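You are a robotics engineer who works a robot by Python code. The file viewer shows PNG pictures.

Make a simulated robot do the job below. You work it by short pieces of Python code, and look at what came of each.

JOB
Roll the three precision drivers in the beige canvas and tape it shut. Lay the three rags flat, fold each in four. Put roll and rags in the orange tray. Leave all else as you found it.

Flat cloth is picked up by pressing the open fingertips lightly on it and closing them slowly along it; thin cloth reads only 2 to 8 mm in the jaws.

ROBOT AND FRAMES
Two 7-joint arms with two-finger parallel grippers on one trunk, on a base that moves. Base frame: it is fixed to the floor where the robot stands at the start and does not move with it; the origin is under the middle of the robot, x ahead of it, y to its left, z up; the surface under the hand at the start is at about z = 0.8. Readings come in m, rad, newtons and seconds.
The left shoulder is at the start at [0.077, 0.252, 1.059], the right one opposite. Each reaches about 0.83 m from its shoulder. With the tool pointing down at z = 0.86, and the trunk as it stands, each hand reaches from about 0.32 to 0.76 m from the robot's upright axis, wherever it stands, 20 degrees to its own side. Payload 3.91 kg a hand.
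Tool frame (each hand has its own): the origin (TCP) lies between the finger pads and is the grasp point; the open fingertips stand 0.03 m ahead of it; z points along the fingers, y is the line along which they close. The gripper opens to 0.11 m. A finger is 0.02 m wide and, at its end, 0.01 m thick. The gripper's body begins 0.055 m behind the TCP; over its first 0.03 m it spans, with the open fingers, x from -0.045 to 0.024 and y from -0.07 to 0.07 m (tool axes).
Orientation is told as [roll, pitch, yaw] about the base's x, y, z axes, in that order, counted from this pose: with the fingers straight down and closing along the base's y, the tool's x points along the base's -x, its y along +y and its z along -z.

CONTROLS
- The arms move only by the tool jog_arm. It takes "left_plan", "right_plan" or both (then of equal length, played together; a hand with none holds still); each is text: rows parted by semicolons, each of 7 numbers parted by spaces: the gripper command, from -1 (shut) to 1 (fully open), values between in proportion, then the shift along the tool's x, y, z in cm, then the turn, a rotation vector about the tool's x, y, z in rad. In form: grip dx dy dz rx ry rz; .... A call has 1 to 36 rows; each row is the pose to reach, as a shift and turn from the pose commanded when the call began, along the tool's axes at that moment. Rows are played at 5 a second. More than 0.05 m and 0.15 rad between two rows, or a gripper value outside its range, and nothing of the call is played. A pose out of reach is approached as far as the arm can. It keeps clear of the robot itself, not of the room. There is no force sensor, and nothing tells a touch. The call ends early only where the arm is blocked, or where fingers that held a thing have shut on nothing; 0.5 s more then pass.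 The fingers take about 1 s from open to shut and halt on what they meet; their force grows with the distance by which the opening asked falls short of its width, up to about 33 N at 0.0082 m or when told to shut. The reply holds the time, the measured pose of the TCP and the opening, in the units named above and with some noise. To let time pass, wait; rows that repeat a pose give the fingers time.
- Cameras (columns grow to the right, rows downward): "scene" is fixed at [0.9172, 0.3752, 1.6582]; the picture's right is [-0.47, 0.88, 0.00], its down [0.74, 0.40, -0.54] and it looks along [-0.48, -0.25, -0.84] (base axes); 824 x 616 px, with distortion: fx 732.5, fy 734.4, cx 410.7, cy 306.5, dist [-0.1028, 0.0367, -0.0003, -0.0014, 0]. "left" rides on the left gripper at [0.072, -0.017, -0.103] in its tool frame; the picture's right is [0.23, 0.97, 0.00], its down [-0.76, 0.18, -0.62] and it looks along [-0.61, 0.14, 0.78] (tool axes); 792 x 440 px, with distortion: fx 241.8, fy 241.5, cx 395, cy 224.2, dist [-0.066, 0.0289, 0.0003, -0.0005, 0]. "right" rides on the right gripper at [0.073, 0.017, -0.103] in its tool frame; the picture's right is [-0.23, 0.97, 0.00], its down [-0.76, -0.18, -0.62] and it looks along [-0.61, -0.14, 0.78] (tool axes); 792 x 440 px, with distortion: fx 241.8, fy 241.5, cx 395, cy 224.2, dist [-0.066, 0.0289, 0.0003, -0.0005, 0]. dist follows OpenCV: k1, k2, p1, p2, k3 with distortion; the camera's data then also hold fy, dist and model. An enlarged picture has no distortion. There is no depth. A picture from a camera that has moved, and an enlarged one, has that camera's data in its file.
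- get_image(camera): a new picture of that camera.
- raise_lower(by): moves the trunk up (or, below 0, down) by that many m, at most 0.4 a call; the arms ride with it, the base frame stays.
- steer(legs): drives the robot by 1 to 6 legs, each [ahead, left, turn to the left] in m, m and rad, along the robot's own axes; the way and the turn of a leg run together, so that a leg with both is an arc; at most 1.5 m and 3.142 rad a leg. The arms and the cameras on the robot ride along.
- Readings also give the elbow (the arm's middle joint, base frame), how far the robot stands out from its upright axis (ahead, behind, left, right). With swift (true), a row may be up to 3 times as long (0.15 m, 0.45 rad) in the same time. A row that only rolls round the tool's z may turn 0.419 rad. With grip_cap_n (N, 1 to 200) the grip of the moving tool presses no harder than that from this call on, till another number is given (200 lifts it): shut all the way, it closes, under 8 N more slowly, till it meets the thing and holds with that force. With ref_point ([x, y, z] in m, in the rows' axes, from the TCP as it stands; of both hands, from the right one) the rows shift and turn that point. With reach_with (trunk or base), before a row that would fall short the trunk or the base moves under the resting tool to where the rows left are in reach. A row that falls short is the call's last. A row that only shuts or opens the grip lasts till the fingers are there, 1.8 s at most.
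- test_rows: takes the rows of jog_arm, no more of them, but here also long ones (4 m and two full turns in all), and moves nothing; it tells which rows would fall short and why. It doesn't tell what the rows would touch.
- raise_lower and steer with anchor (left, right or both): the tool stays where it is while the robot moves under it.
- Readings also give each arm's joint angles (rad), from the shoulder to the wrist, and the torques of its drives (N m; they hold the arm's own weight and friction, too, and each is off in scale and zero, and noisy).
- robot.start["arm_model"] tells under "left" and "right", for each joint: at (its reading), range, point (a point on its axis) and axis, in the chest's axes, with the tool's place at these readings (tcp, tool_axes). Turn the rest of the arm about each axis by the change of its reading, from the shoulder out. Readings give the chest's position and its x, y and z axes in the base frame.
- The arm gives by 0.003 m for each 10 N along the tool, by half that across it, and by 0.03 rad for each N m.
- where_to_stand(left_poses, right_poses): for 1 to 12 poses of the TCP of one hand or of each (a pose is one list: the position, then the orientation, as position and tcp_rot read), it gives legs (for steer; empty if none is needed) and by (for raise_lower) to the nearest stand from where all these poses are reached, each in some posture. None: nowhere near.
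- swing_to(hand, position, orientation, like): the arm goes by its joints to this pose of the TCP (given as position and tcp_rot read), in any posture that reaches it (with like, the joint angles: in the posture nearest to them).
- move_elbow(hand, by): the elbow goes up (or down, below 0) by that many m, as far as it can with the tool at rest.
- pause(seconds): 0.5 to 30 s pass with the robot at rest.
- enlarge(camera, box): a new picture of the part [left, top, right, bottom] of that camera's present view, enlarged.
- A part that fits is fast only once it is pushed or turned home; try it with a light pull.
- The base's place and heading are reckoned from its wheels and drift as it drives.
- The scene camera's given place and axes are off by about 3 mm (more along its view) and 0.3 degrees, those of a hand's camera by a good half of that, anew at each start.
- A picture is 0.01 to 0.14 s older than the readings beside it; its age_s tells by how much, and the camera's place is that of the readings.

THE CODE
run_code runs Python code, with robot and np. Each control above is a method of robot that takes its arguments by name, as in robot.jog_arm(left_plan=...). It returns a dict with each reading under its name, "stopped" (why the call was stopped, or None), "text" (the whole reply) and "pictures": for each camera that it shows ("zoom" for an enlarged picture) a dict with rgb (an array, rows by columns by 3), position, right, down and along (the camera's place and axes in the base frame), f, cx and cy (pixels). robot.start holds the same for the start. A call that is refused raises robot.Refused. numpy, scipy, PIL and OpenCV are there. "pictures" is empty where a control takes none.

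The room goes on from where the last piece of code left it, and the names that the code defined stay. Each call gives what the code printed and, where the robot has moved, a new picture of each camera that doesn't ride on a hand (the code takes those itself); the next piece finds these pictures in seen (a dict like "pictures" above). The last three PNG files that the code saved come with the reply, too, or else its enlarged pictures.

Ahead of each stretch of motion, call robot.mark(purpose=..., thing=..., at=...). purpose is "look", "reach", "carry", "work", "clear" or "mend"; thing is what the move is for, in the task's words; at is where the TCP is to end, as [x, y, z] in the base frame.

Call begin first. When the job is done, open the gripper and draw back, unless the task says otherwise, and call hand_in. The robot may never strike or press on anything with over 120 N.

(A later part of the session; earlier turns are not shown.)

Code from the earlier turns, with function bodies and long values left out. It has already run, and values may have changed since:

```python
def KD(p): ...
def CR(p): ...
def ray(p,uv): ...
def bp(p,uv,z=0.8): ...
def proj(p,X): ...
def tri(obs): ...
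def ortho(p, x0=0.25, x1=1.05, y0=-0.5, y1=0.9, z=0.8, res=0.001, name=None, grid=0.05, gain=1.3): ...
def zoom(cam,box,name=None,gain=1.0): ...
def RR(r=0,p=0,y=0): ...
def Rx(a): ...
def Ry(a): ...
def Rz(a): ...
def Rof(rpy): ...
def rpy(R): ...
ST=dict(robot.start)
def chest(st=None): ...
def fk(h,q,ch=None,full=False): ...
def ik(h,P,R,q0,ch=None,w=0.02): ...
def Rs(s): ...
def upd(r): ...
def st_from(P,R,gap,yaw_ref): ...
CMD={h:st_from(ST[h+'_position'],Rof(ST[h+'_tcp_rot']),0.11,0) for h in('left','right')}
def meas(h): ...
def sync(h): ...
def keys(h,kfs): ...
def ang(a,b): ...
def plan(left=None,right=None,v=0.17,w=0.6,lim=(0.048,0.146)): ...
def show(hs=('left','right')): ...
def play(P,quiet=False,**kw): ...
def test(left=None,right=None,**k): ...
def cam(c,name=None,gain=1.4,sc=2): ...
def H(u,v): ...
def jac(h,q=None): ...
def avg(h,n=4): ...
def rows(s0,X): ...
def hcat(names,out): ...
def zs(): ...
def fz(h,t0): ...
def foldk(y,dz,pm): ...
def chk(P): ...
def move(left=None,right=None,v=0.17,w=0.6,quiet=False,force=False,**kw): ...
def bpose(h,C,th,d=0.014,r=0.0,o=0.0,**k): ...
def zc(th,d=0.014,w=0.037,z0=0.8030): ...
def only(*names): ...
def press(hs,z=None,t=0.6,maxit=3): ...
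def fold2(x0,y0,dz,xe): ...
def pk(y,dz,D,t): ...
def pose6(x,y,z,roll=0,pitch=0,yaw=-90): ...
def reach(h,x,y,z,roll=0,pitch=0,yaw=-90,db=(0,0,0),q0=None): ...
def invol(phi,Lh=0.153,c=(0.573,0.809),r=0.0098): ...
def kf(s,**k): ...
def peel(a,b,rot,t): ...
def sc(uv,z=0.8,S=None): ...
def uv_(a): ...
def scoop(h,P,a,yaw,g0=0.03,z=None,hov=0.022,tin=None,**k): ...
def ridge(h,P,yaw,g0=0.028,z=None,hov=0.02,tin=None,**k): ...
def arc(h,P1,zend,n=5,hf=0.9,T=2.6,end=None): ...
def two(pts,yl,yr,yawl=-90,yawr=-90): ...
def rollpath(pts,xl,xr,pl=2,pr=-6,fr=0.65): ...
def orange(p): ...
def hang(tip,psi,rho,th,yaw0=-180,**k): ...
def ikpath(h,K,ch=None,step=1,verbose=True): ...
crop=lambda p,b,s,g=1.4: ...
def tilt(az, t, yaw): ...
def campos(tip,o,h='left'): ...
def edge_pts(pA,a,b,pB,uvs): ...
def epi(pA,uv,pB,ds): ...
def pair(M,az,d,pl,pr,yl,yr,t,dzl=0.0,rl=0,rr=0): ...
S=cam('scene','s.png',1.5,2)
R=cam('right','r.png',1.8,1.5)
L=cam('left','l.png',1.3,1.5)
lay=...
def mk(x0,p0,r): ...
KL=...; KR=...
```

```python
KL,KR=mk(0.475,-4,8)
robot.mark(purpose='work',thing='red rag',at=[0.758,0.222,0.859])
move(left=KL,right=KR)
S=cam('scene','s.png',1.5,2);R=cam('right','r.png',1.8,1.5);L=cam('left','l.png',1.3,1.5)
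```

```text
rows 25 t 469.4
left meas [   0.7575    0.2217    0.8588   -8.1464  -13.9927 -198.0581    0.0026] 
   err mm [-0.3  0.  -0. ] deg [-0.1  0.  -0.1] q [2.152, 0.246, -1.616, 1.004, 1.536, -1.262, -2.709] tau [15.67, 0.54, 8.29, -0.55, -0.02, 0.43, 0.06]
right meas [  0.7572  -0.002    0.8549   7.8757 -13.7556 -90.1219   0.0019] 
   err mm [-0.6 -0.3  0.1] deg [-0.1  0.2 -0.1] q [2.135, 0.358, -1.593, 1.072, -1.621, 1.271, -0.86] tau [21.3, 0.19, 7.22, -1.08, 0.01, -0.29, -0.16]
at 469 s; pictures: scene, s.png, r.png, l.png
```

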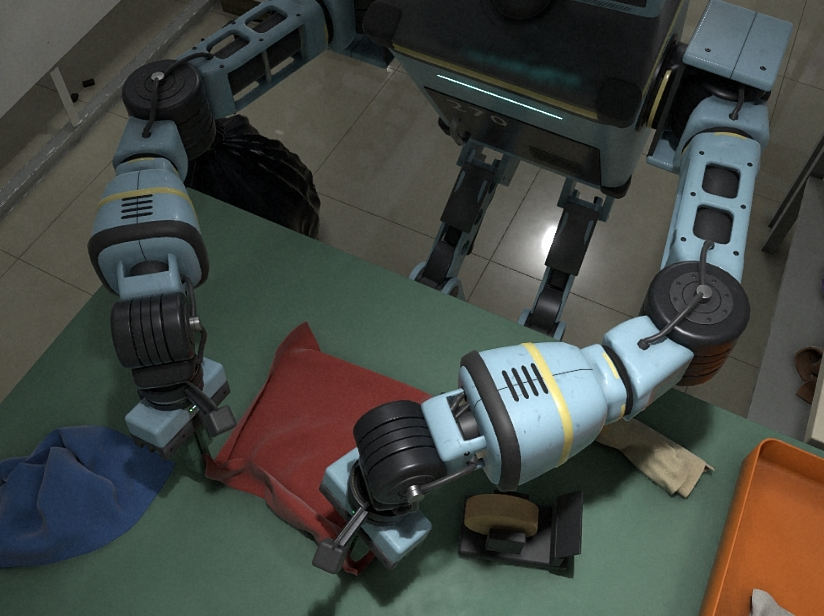

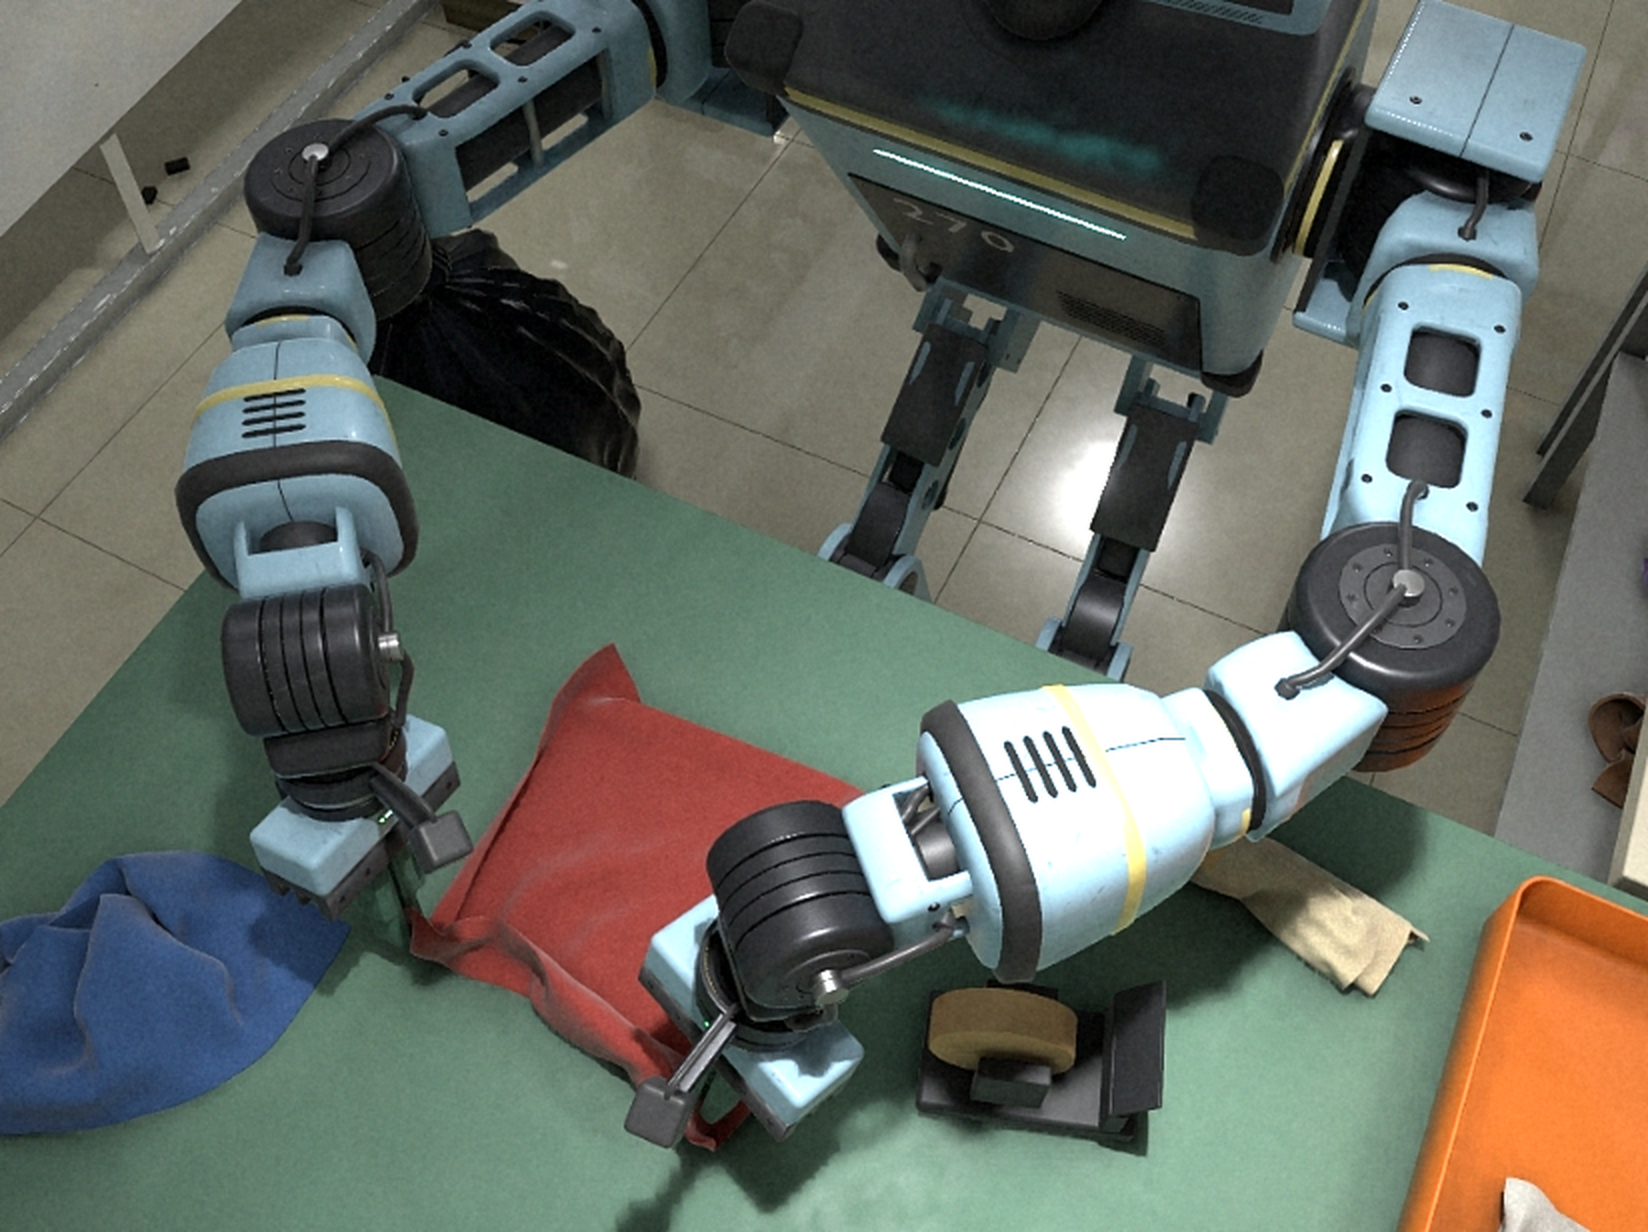

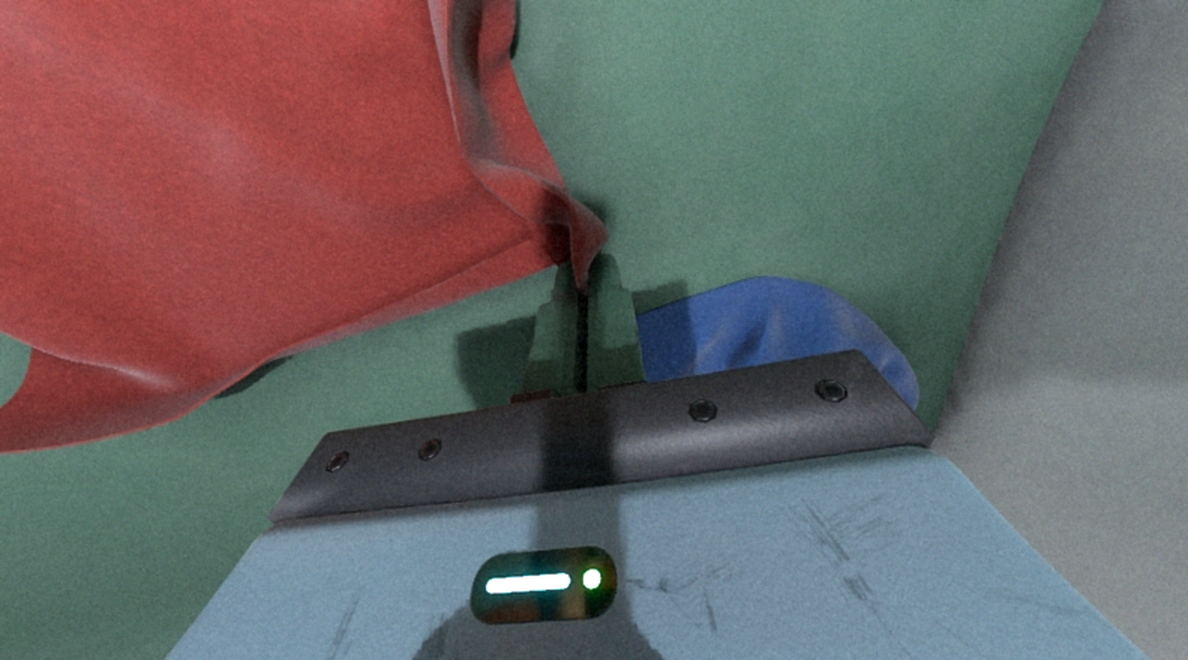

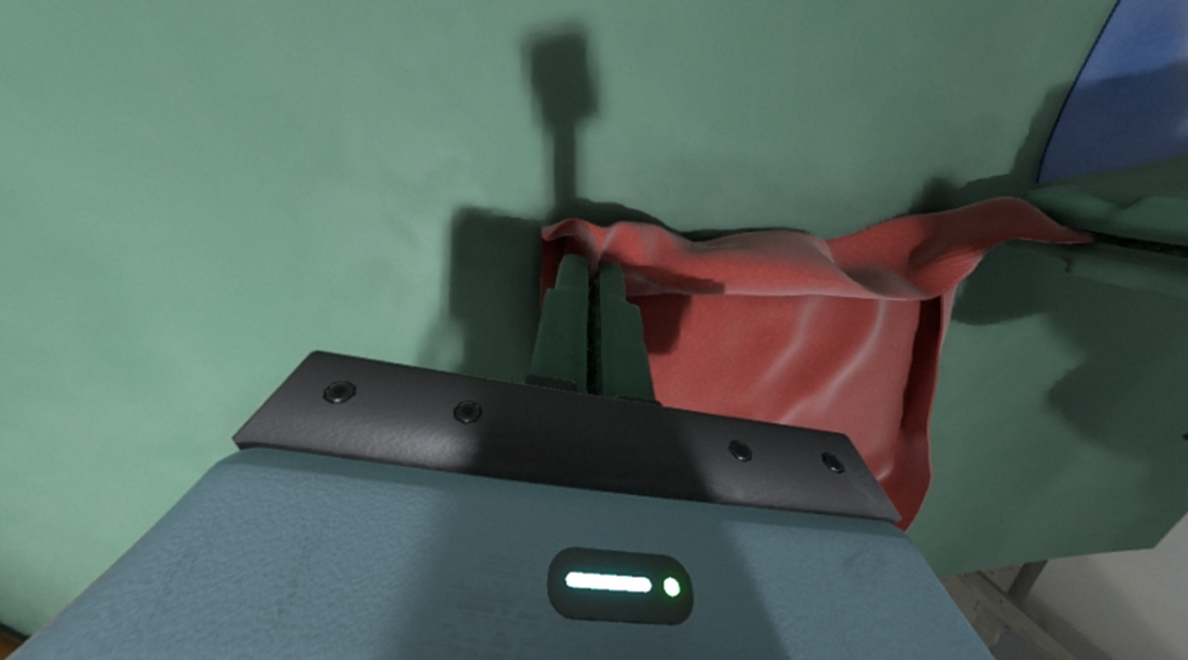

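```python
robot.mark(purpose='reach',thing='red rag near corners',at=[0.55,0.215,0.875])
KL=[dict(dx=0.012,dz=-0.012,dy=0.004,t=0.4),dict(g=0.018,dx=0.006,dy=0.004,t=0.4),dict(dx=0.006,dz=0.045,t=0.4),dict(p=[0.66,0.215,0.92],roll=-2,pitch=-6,yaw=-186,g=0.035,t=0.8),dict(p=[0.56,0.215,0.885],roll=0,pitch=0,yaw=-178,g=0.04,t=0.8)]
KR=[dict(dx=0.012,dz=-0.010,dy=-0.004,t=0.4),dict(g=0.018,dx=0.006,dy=-0.006,t=0.4),dict(dx=0.006,dz=0.05,t=0.4),dict(p=[0.66,0.0,0.92],roll=3,pitch=-6,yaw=-112,g=0.035,t=0.8),dict(p=[0.55,0.005,0.885],roll=0,pitch=0,yaw=-135,g=0.04,t=0.8)]
test(left=KL,right=KR)
move(left=KL,right=KR)
S=cam('scene','s.png',1.5,2);R=cam('right','r.png',1.8,1.5);L=cam('left','l.png',1.5,1.5)
```

```text
14 rows: every row is in reach
rows 14 t 472.7
left meas [   0.5599    0.215     0.8851    0.1145    0.004  -178.018     0.0386] 
   err mm [-0.1  0.   0.1] deg [ 0.1  0.  -0. ] q [2.26, 0.449, -1.651, 1.754, 1.669, -1.525, -1.808] tau [12.18, 0.23, 10.07, -0.95, 0.04, 0.09, 0.11]
right meas [   0.5493    0.0044    0.8851    0.2432    0.0806 -135.103     0.0389] 
   err mm [-0.7 -0.6  0.1] deg [ 0.2  0.1 -0.1] q [2.26, 0.595, -1.648, 1.866, -1.478, 1.529, 0.483] tau [16.4, -0.84, 8.22, -1.77, 0.22, 0.06, -0.13]
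at 473 s; pictures: scene, s.png, r.png, l.png
```

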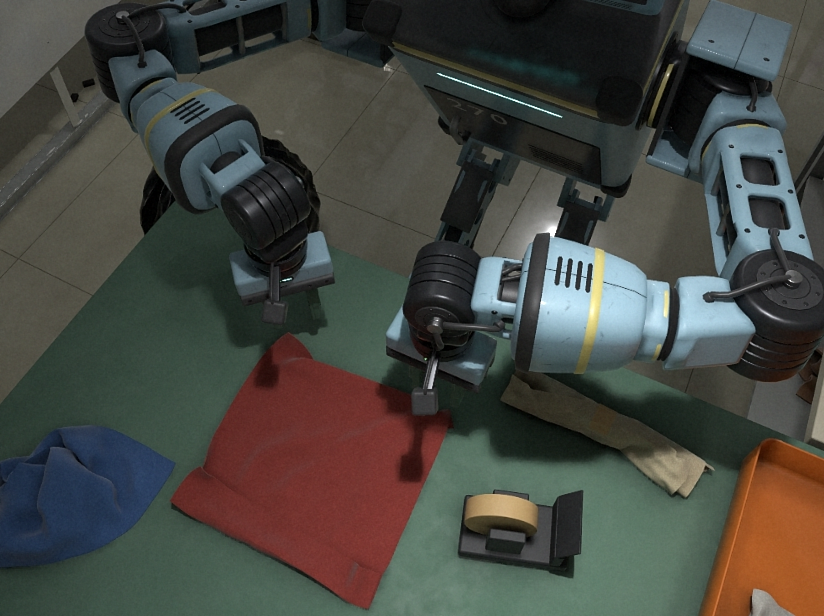

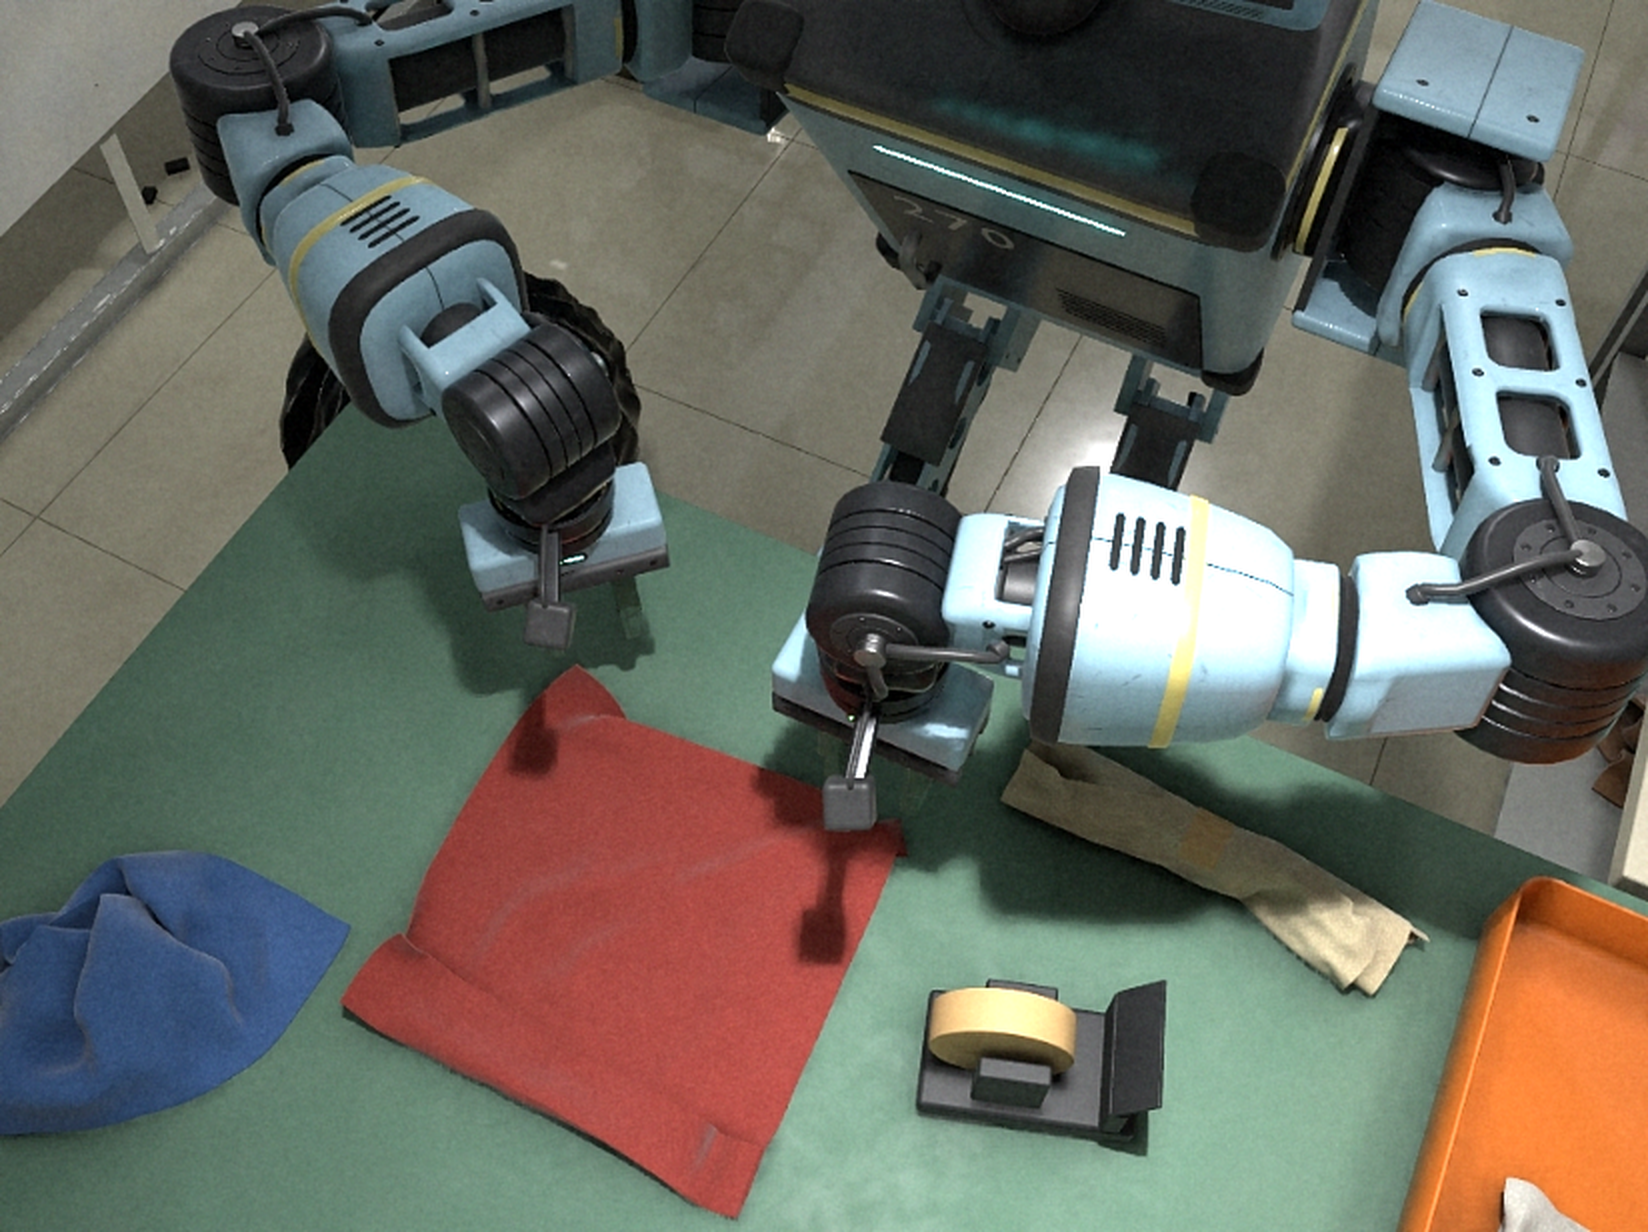

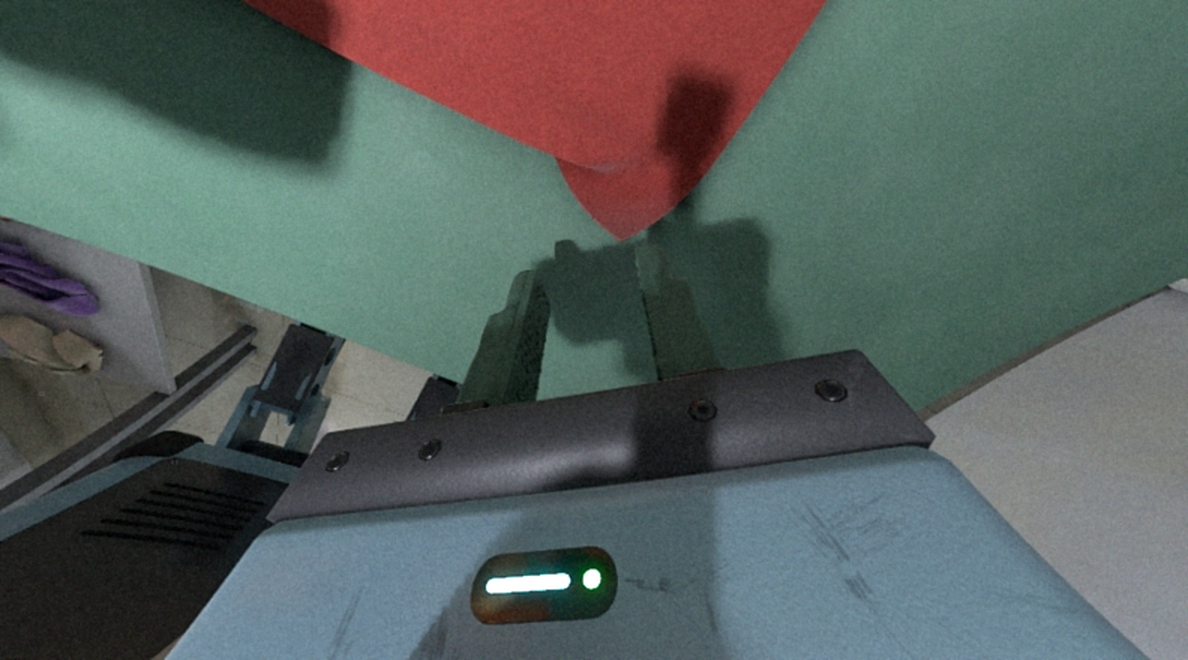

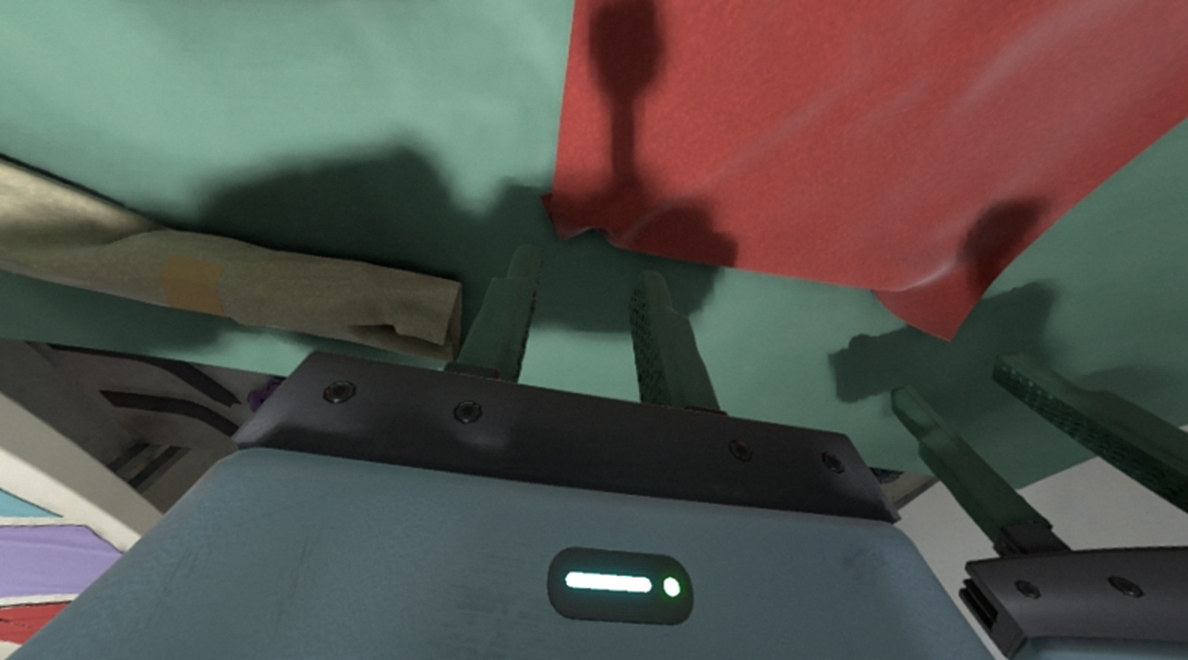

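```python
ortho(S,0.48,0.9,-0.08,0.32,z=0.801,res=0.0004,name='a.png',gain=2.2);
Z6=zoom('left',(340,100,460,190),'z3.png',2.4);Z=zoom('scene',(150,430,390,616),'z.png',2.0)
def area(S,hue='red'):
    im=ortho(S,0.40,0.95,-0.15,0.35,z=0.801,res=0.001).astype(int)
    m=(im[...,0]>im[...,1]*1.35)&(im[...,0]>im[...,2]*1.3) if hue=='red' else (im[...,2]>im[...,1]*1.15)&(im[...,2]>im[...,0]*1.5)
    return m.sum()*1e-6
print(area(S))
```

```text
0.069164
at 473 s; pictures: a.png, z3.png, z.png
```

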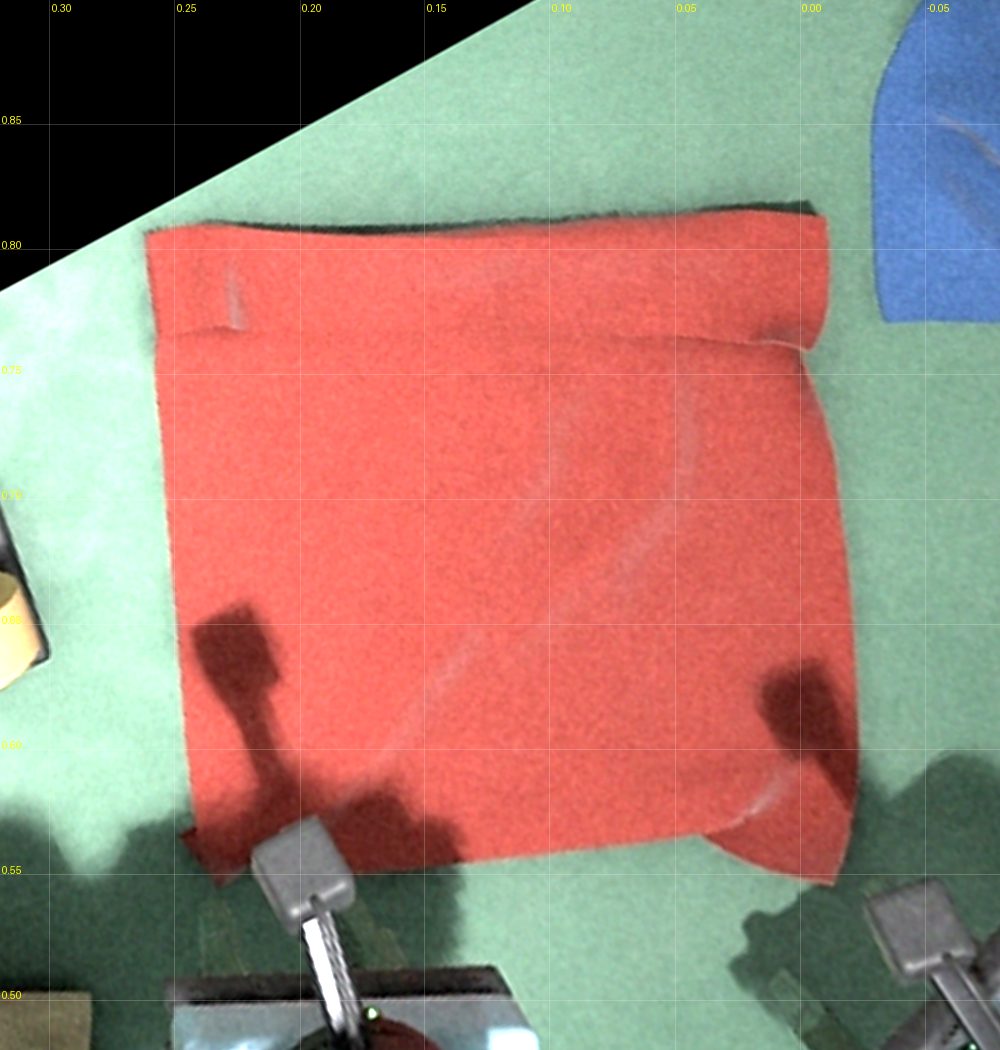

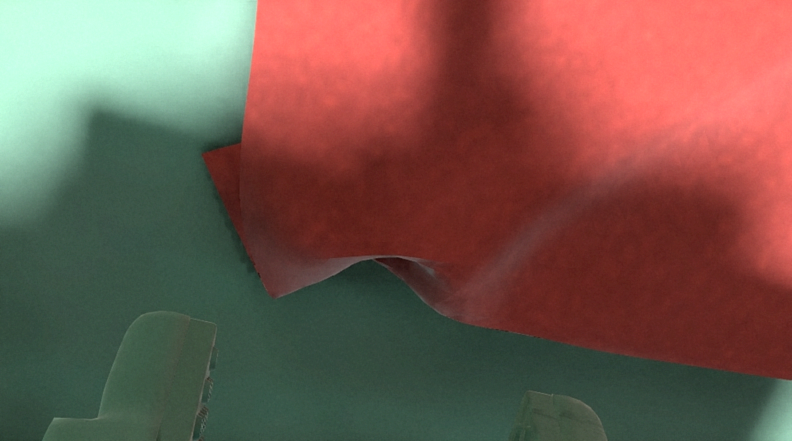

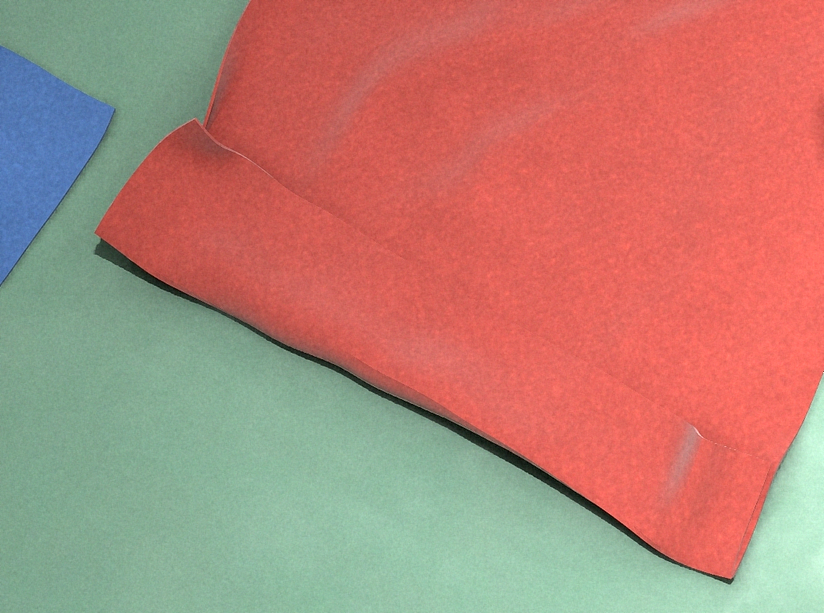

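```python
ortho(R,0.52,0.64,-0.06,0.06,z=0.801,res=0.0002,name='a.png',grid=0.01,gain=2.2);
ortho(L,0.52,0.64,0.15,0.27,z=0.799,res=0.0002,name='b.png',grid=0.01,gain=2.6);
```

```text
at 473 s; pictures: a.png, b.png
```

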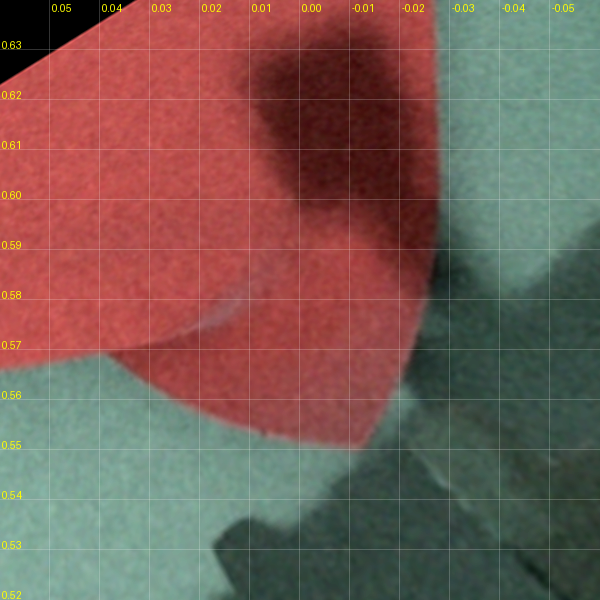

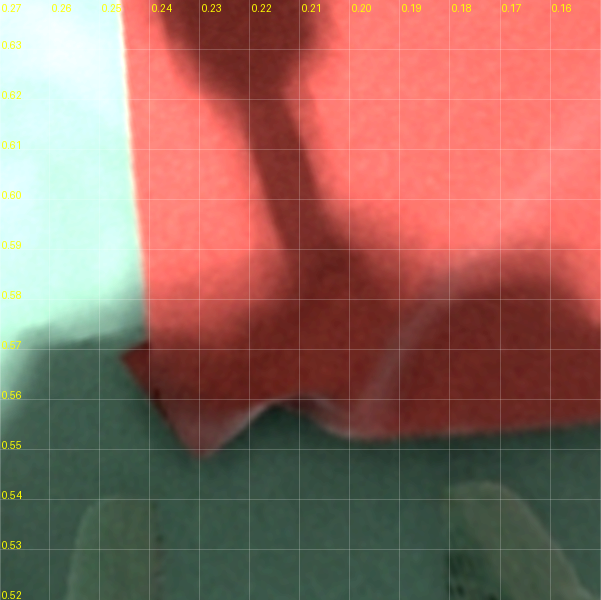

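```python
robot.mark(purpose='work',thing='red rag',at=[0.452,0.213,0.826])
tl=np.array(ST['left_joint torques']);tr=np.array(ST['right_joint torques'])
KL=[dict(p=[0.571,0.205,0.848],g=0.014,t=0.6),dict(z=0.8262,t=0.4)]
KR=[dict(p=[0.566,-0.004,0.848],g=0.012,yaw=-145,t=0.6),dict(z=0.8280,t=0.4)]
move(left=KL,right=KR,quiet=True)
print({h:(round((meas(h)[2]-CMD[h][2])*1000,1),round(fz(h,t),1)) for h,t in (('left',tl),('right',tr))})
KL=[dict(p=[0.512,0.207,0.8262],t=0.6),dict(p=[0.452,0.209,0.8262],t=0.6,yaw=-181),dict(dz=0.03,t=0.4),dict(p=[0.56,0.20,0.895],yaw=-125,t=1.2)]
KR=[dict(p=[0.506,-0.018,0.8280],yaw=-138,t=0.6),dict(p=[0.446,-0.028,0.8280],yaw=-131,t=0.6),dict(dz=0.03,t=0.4),dict(p=[0.56,0.01,0.895],yaw=-100,t=1.2)]
move(left=KL,right=KR)
S=cam('scene','s.png',1.5,2);R=cam('right','r.png',1.8,1.5);L=cam('left','l.png',1.5,1.5)
```

```text
{'left': (np.float64(3.2), np.float64(6.1)), 'right': (np.float64(2.9), np.float64(4.1))}
rows 18 t 478.2
left meas [   0.5604    0.2003    0.8953    0.0721    0.3    -125.306     0.0144] 
   err mm [0.4 0.3 0.3] deg [ 0.1  0.3 -0.3] q [2.304, 0.403, -1.669, 1.721, 1.716, -1.517, -0.881] tau [12.37, 0.66, 9.86, -1.1, -0.03, 0.13, 0.0]
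right meas [  0.5594   0.0094   0.8947   0.       0.     -99.9238   0.    ] 
   err mm [-0.6 -0.6 -0.3] deg [0.  0.  0.1] q [2.276, 0.565, -1.635, 1.817, -1.463, 1.552, -0.15] tau [17.51, -0.02, 8.35, -1.45, 0.04, -0.03, -0.05]
at 478 s; pictures: scene, s.png, r.png, l.png
```

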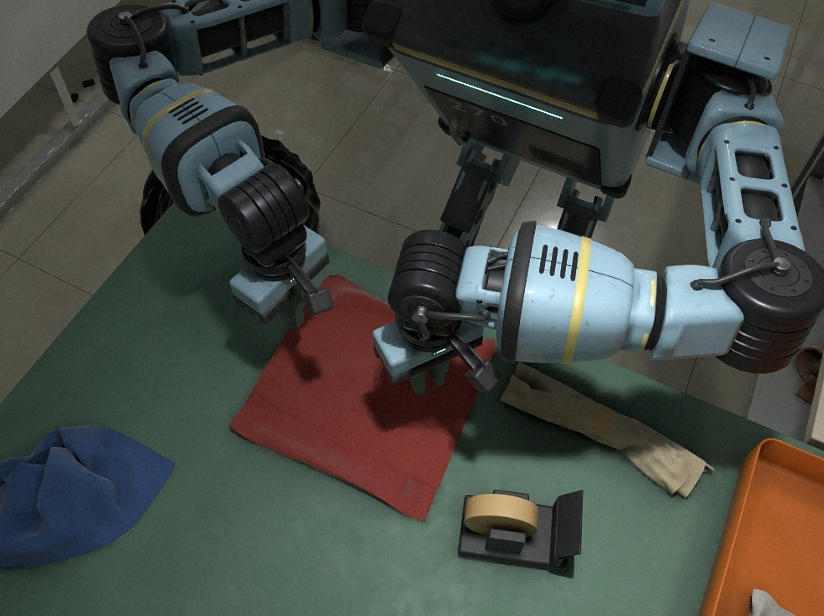

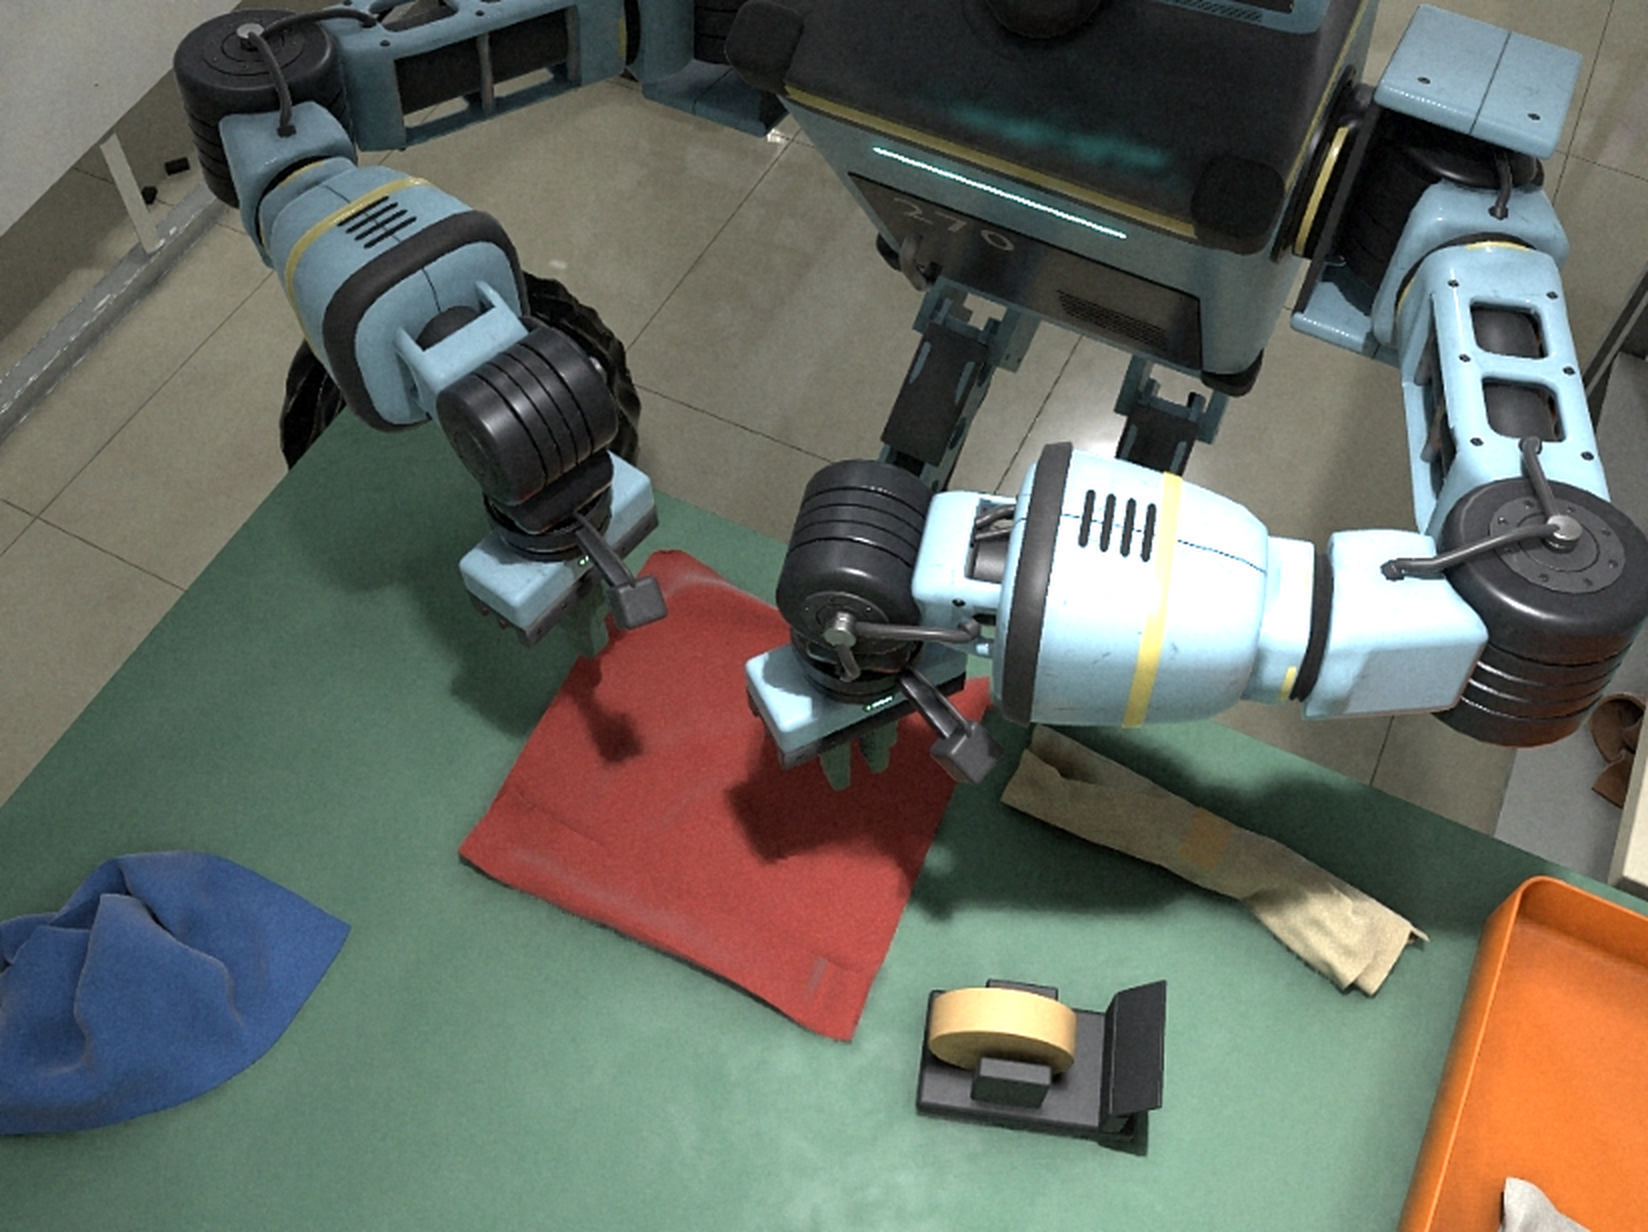

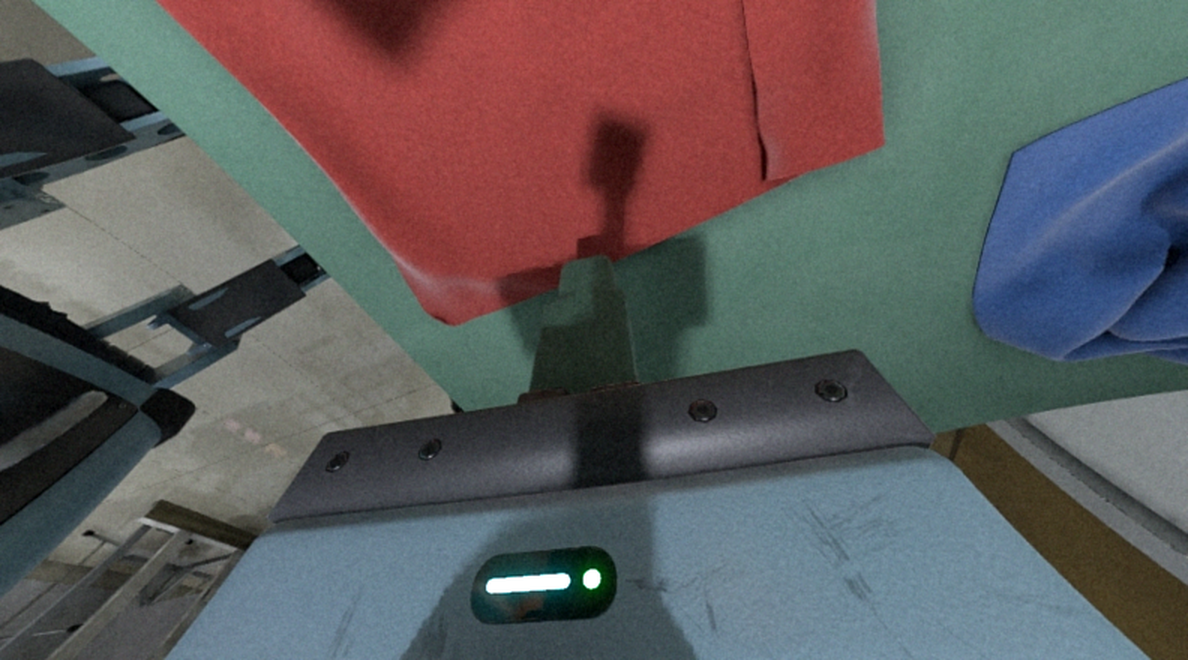

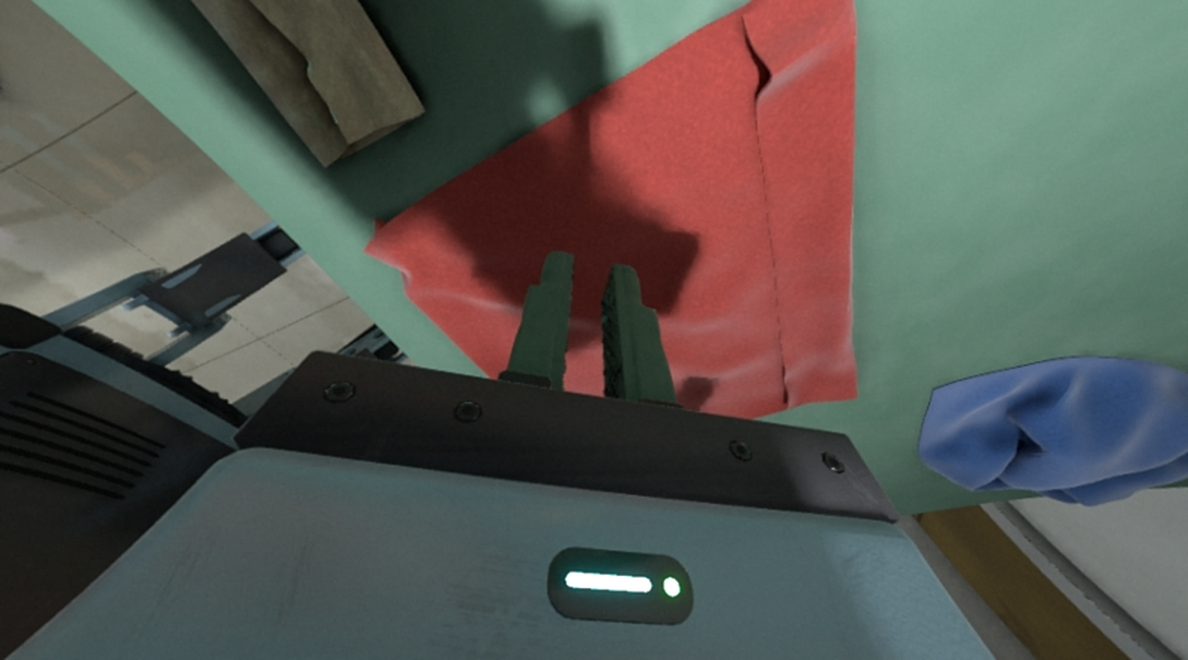

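```python
ortho(R,0.40,0.74,-0.08,0.14,z=0.801,res=0.0004,name='a.png',grid=0.02,gain=2.2);
ortho(L,0.40,0.74,-0.06,0.28,z=0.800,res=0.0004,name='b.png',grid=0.02,gain=2.0);
Z4=zoom('right',(470,40,610,140),'z.png',2.2)
```

```text
at 478 s; pictures: a.png, b.png, z.png
```

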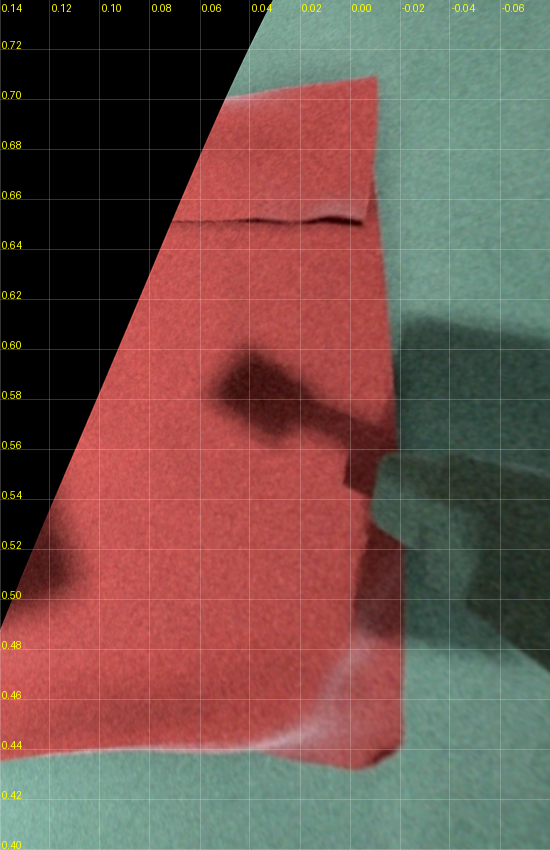

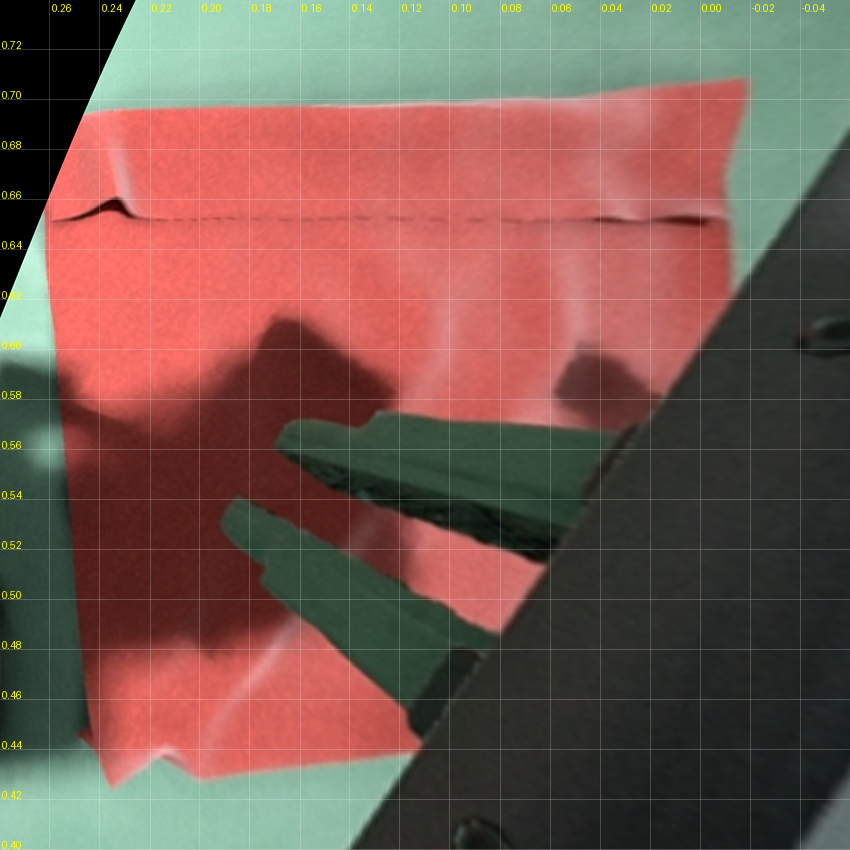

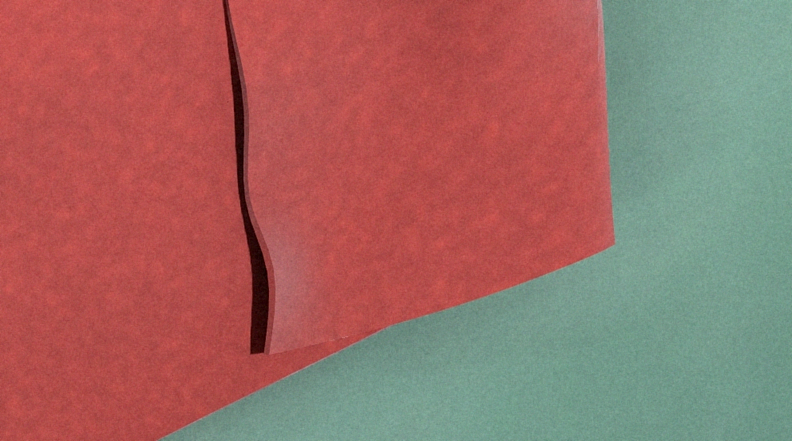

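```python
def spread(xn,y,zt,seq):
    K=[]
    for g,rise,t in seq:
        th=np.arcsin(rise/1000/(g+0.01));a=g/2+0.005
        K.append(dict(tip=[xn+a*np.cos(th),y,zt+a*np.sin(th)+0.003*np.sin(th)],g=g,pitch=-np.degrees(th),roll=0,yaw=-90,t=t))
    return K
seq=[(0.015,1.0,0.4),(0.023,2.5,0.4),(0.036,6,0.4),(0.06,11,0.6),(0.085,6,0.6),(0.108,0.3,0.6)]
KL=spread(0.616,0.228,0.7962,seq);KR=spread(0.616,0.022,0.7986,seq)
up=lambda k,dz,t:{**k,'tip':np.array(k['tip'])+[0,0,dz],'t':t}
KL=[up(KL[0],0.018,1.0)]+KL;KR=[up(KR[0],0.018,1.0)]+KR
robot.mark(purpose='work',thing='red rag hem',at=[0.675,0.228,0.826])
move(left=KL[:5],right=KR[:5])
S=cam('scene','s.png',1.5,2);R=cam('right','r.png',1.8,1.5);L=cam('left','l.png',1.5,1.5)
```

```text
rows 15 t 481.5
left meas [  0.6447   0.2274   0.8336  -0.1716  -8.8236 -89.9852   0.0595] 
   err mm [-1.2 -0.6  1.8] deg [-0.2  0.2  0. ] q [2.208, 0.4, -1.756, 1.525, 1.499, -1.344, -0.431] tau [11.84, 0.52, 8.19, -1.06, -0.3, 0.25, 0.08]
right meas [  0.6447   0.022    0.8358  -0.0276  -8.6516 -90.1815   0.0602] 
   err mm [-1.2  0.   1.6] deg [-0.   0.4 -0.2] q [2.166, 0.449, -1.689, 1.55, -1.684, 1.395, -0.449] tau [17.4, -0.55, 7.53, -1.14, -0.19, -0.23, -0.08]
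at 482 s; pictures: scene, s.png, r.png, l.png
```

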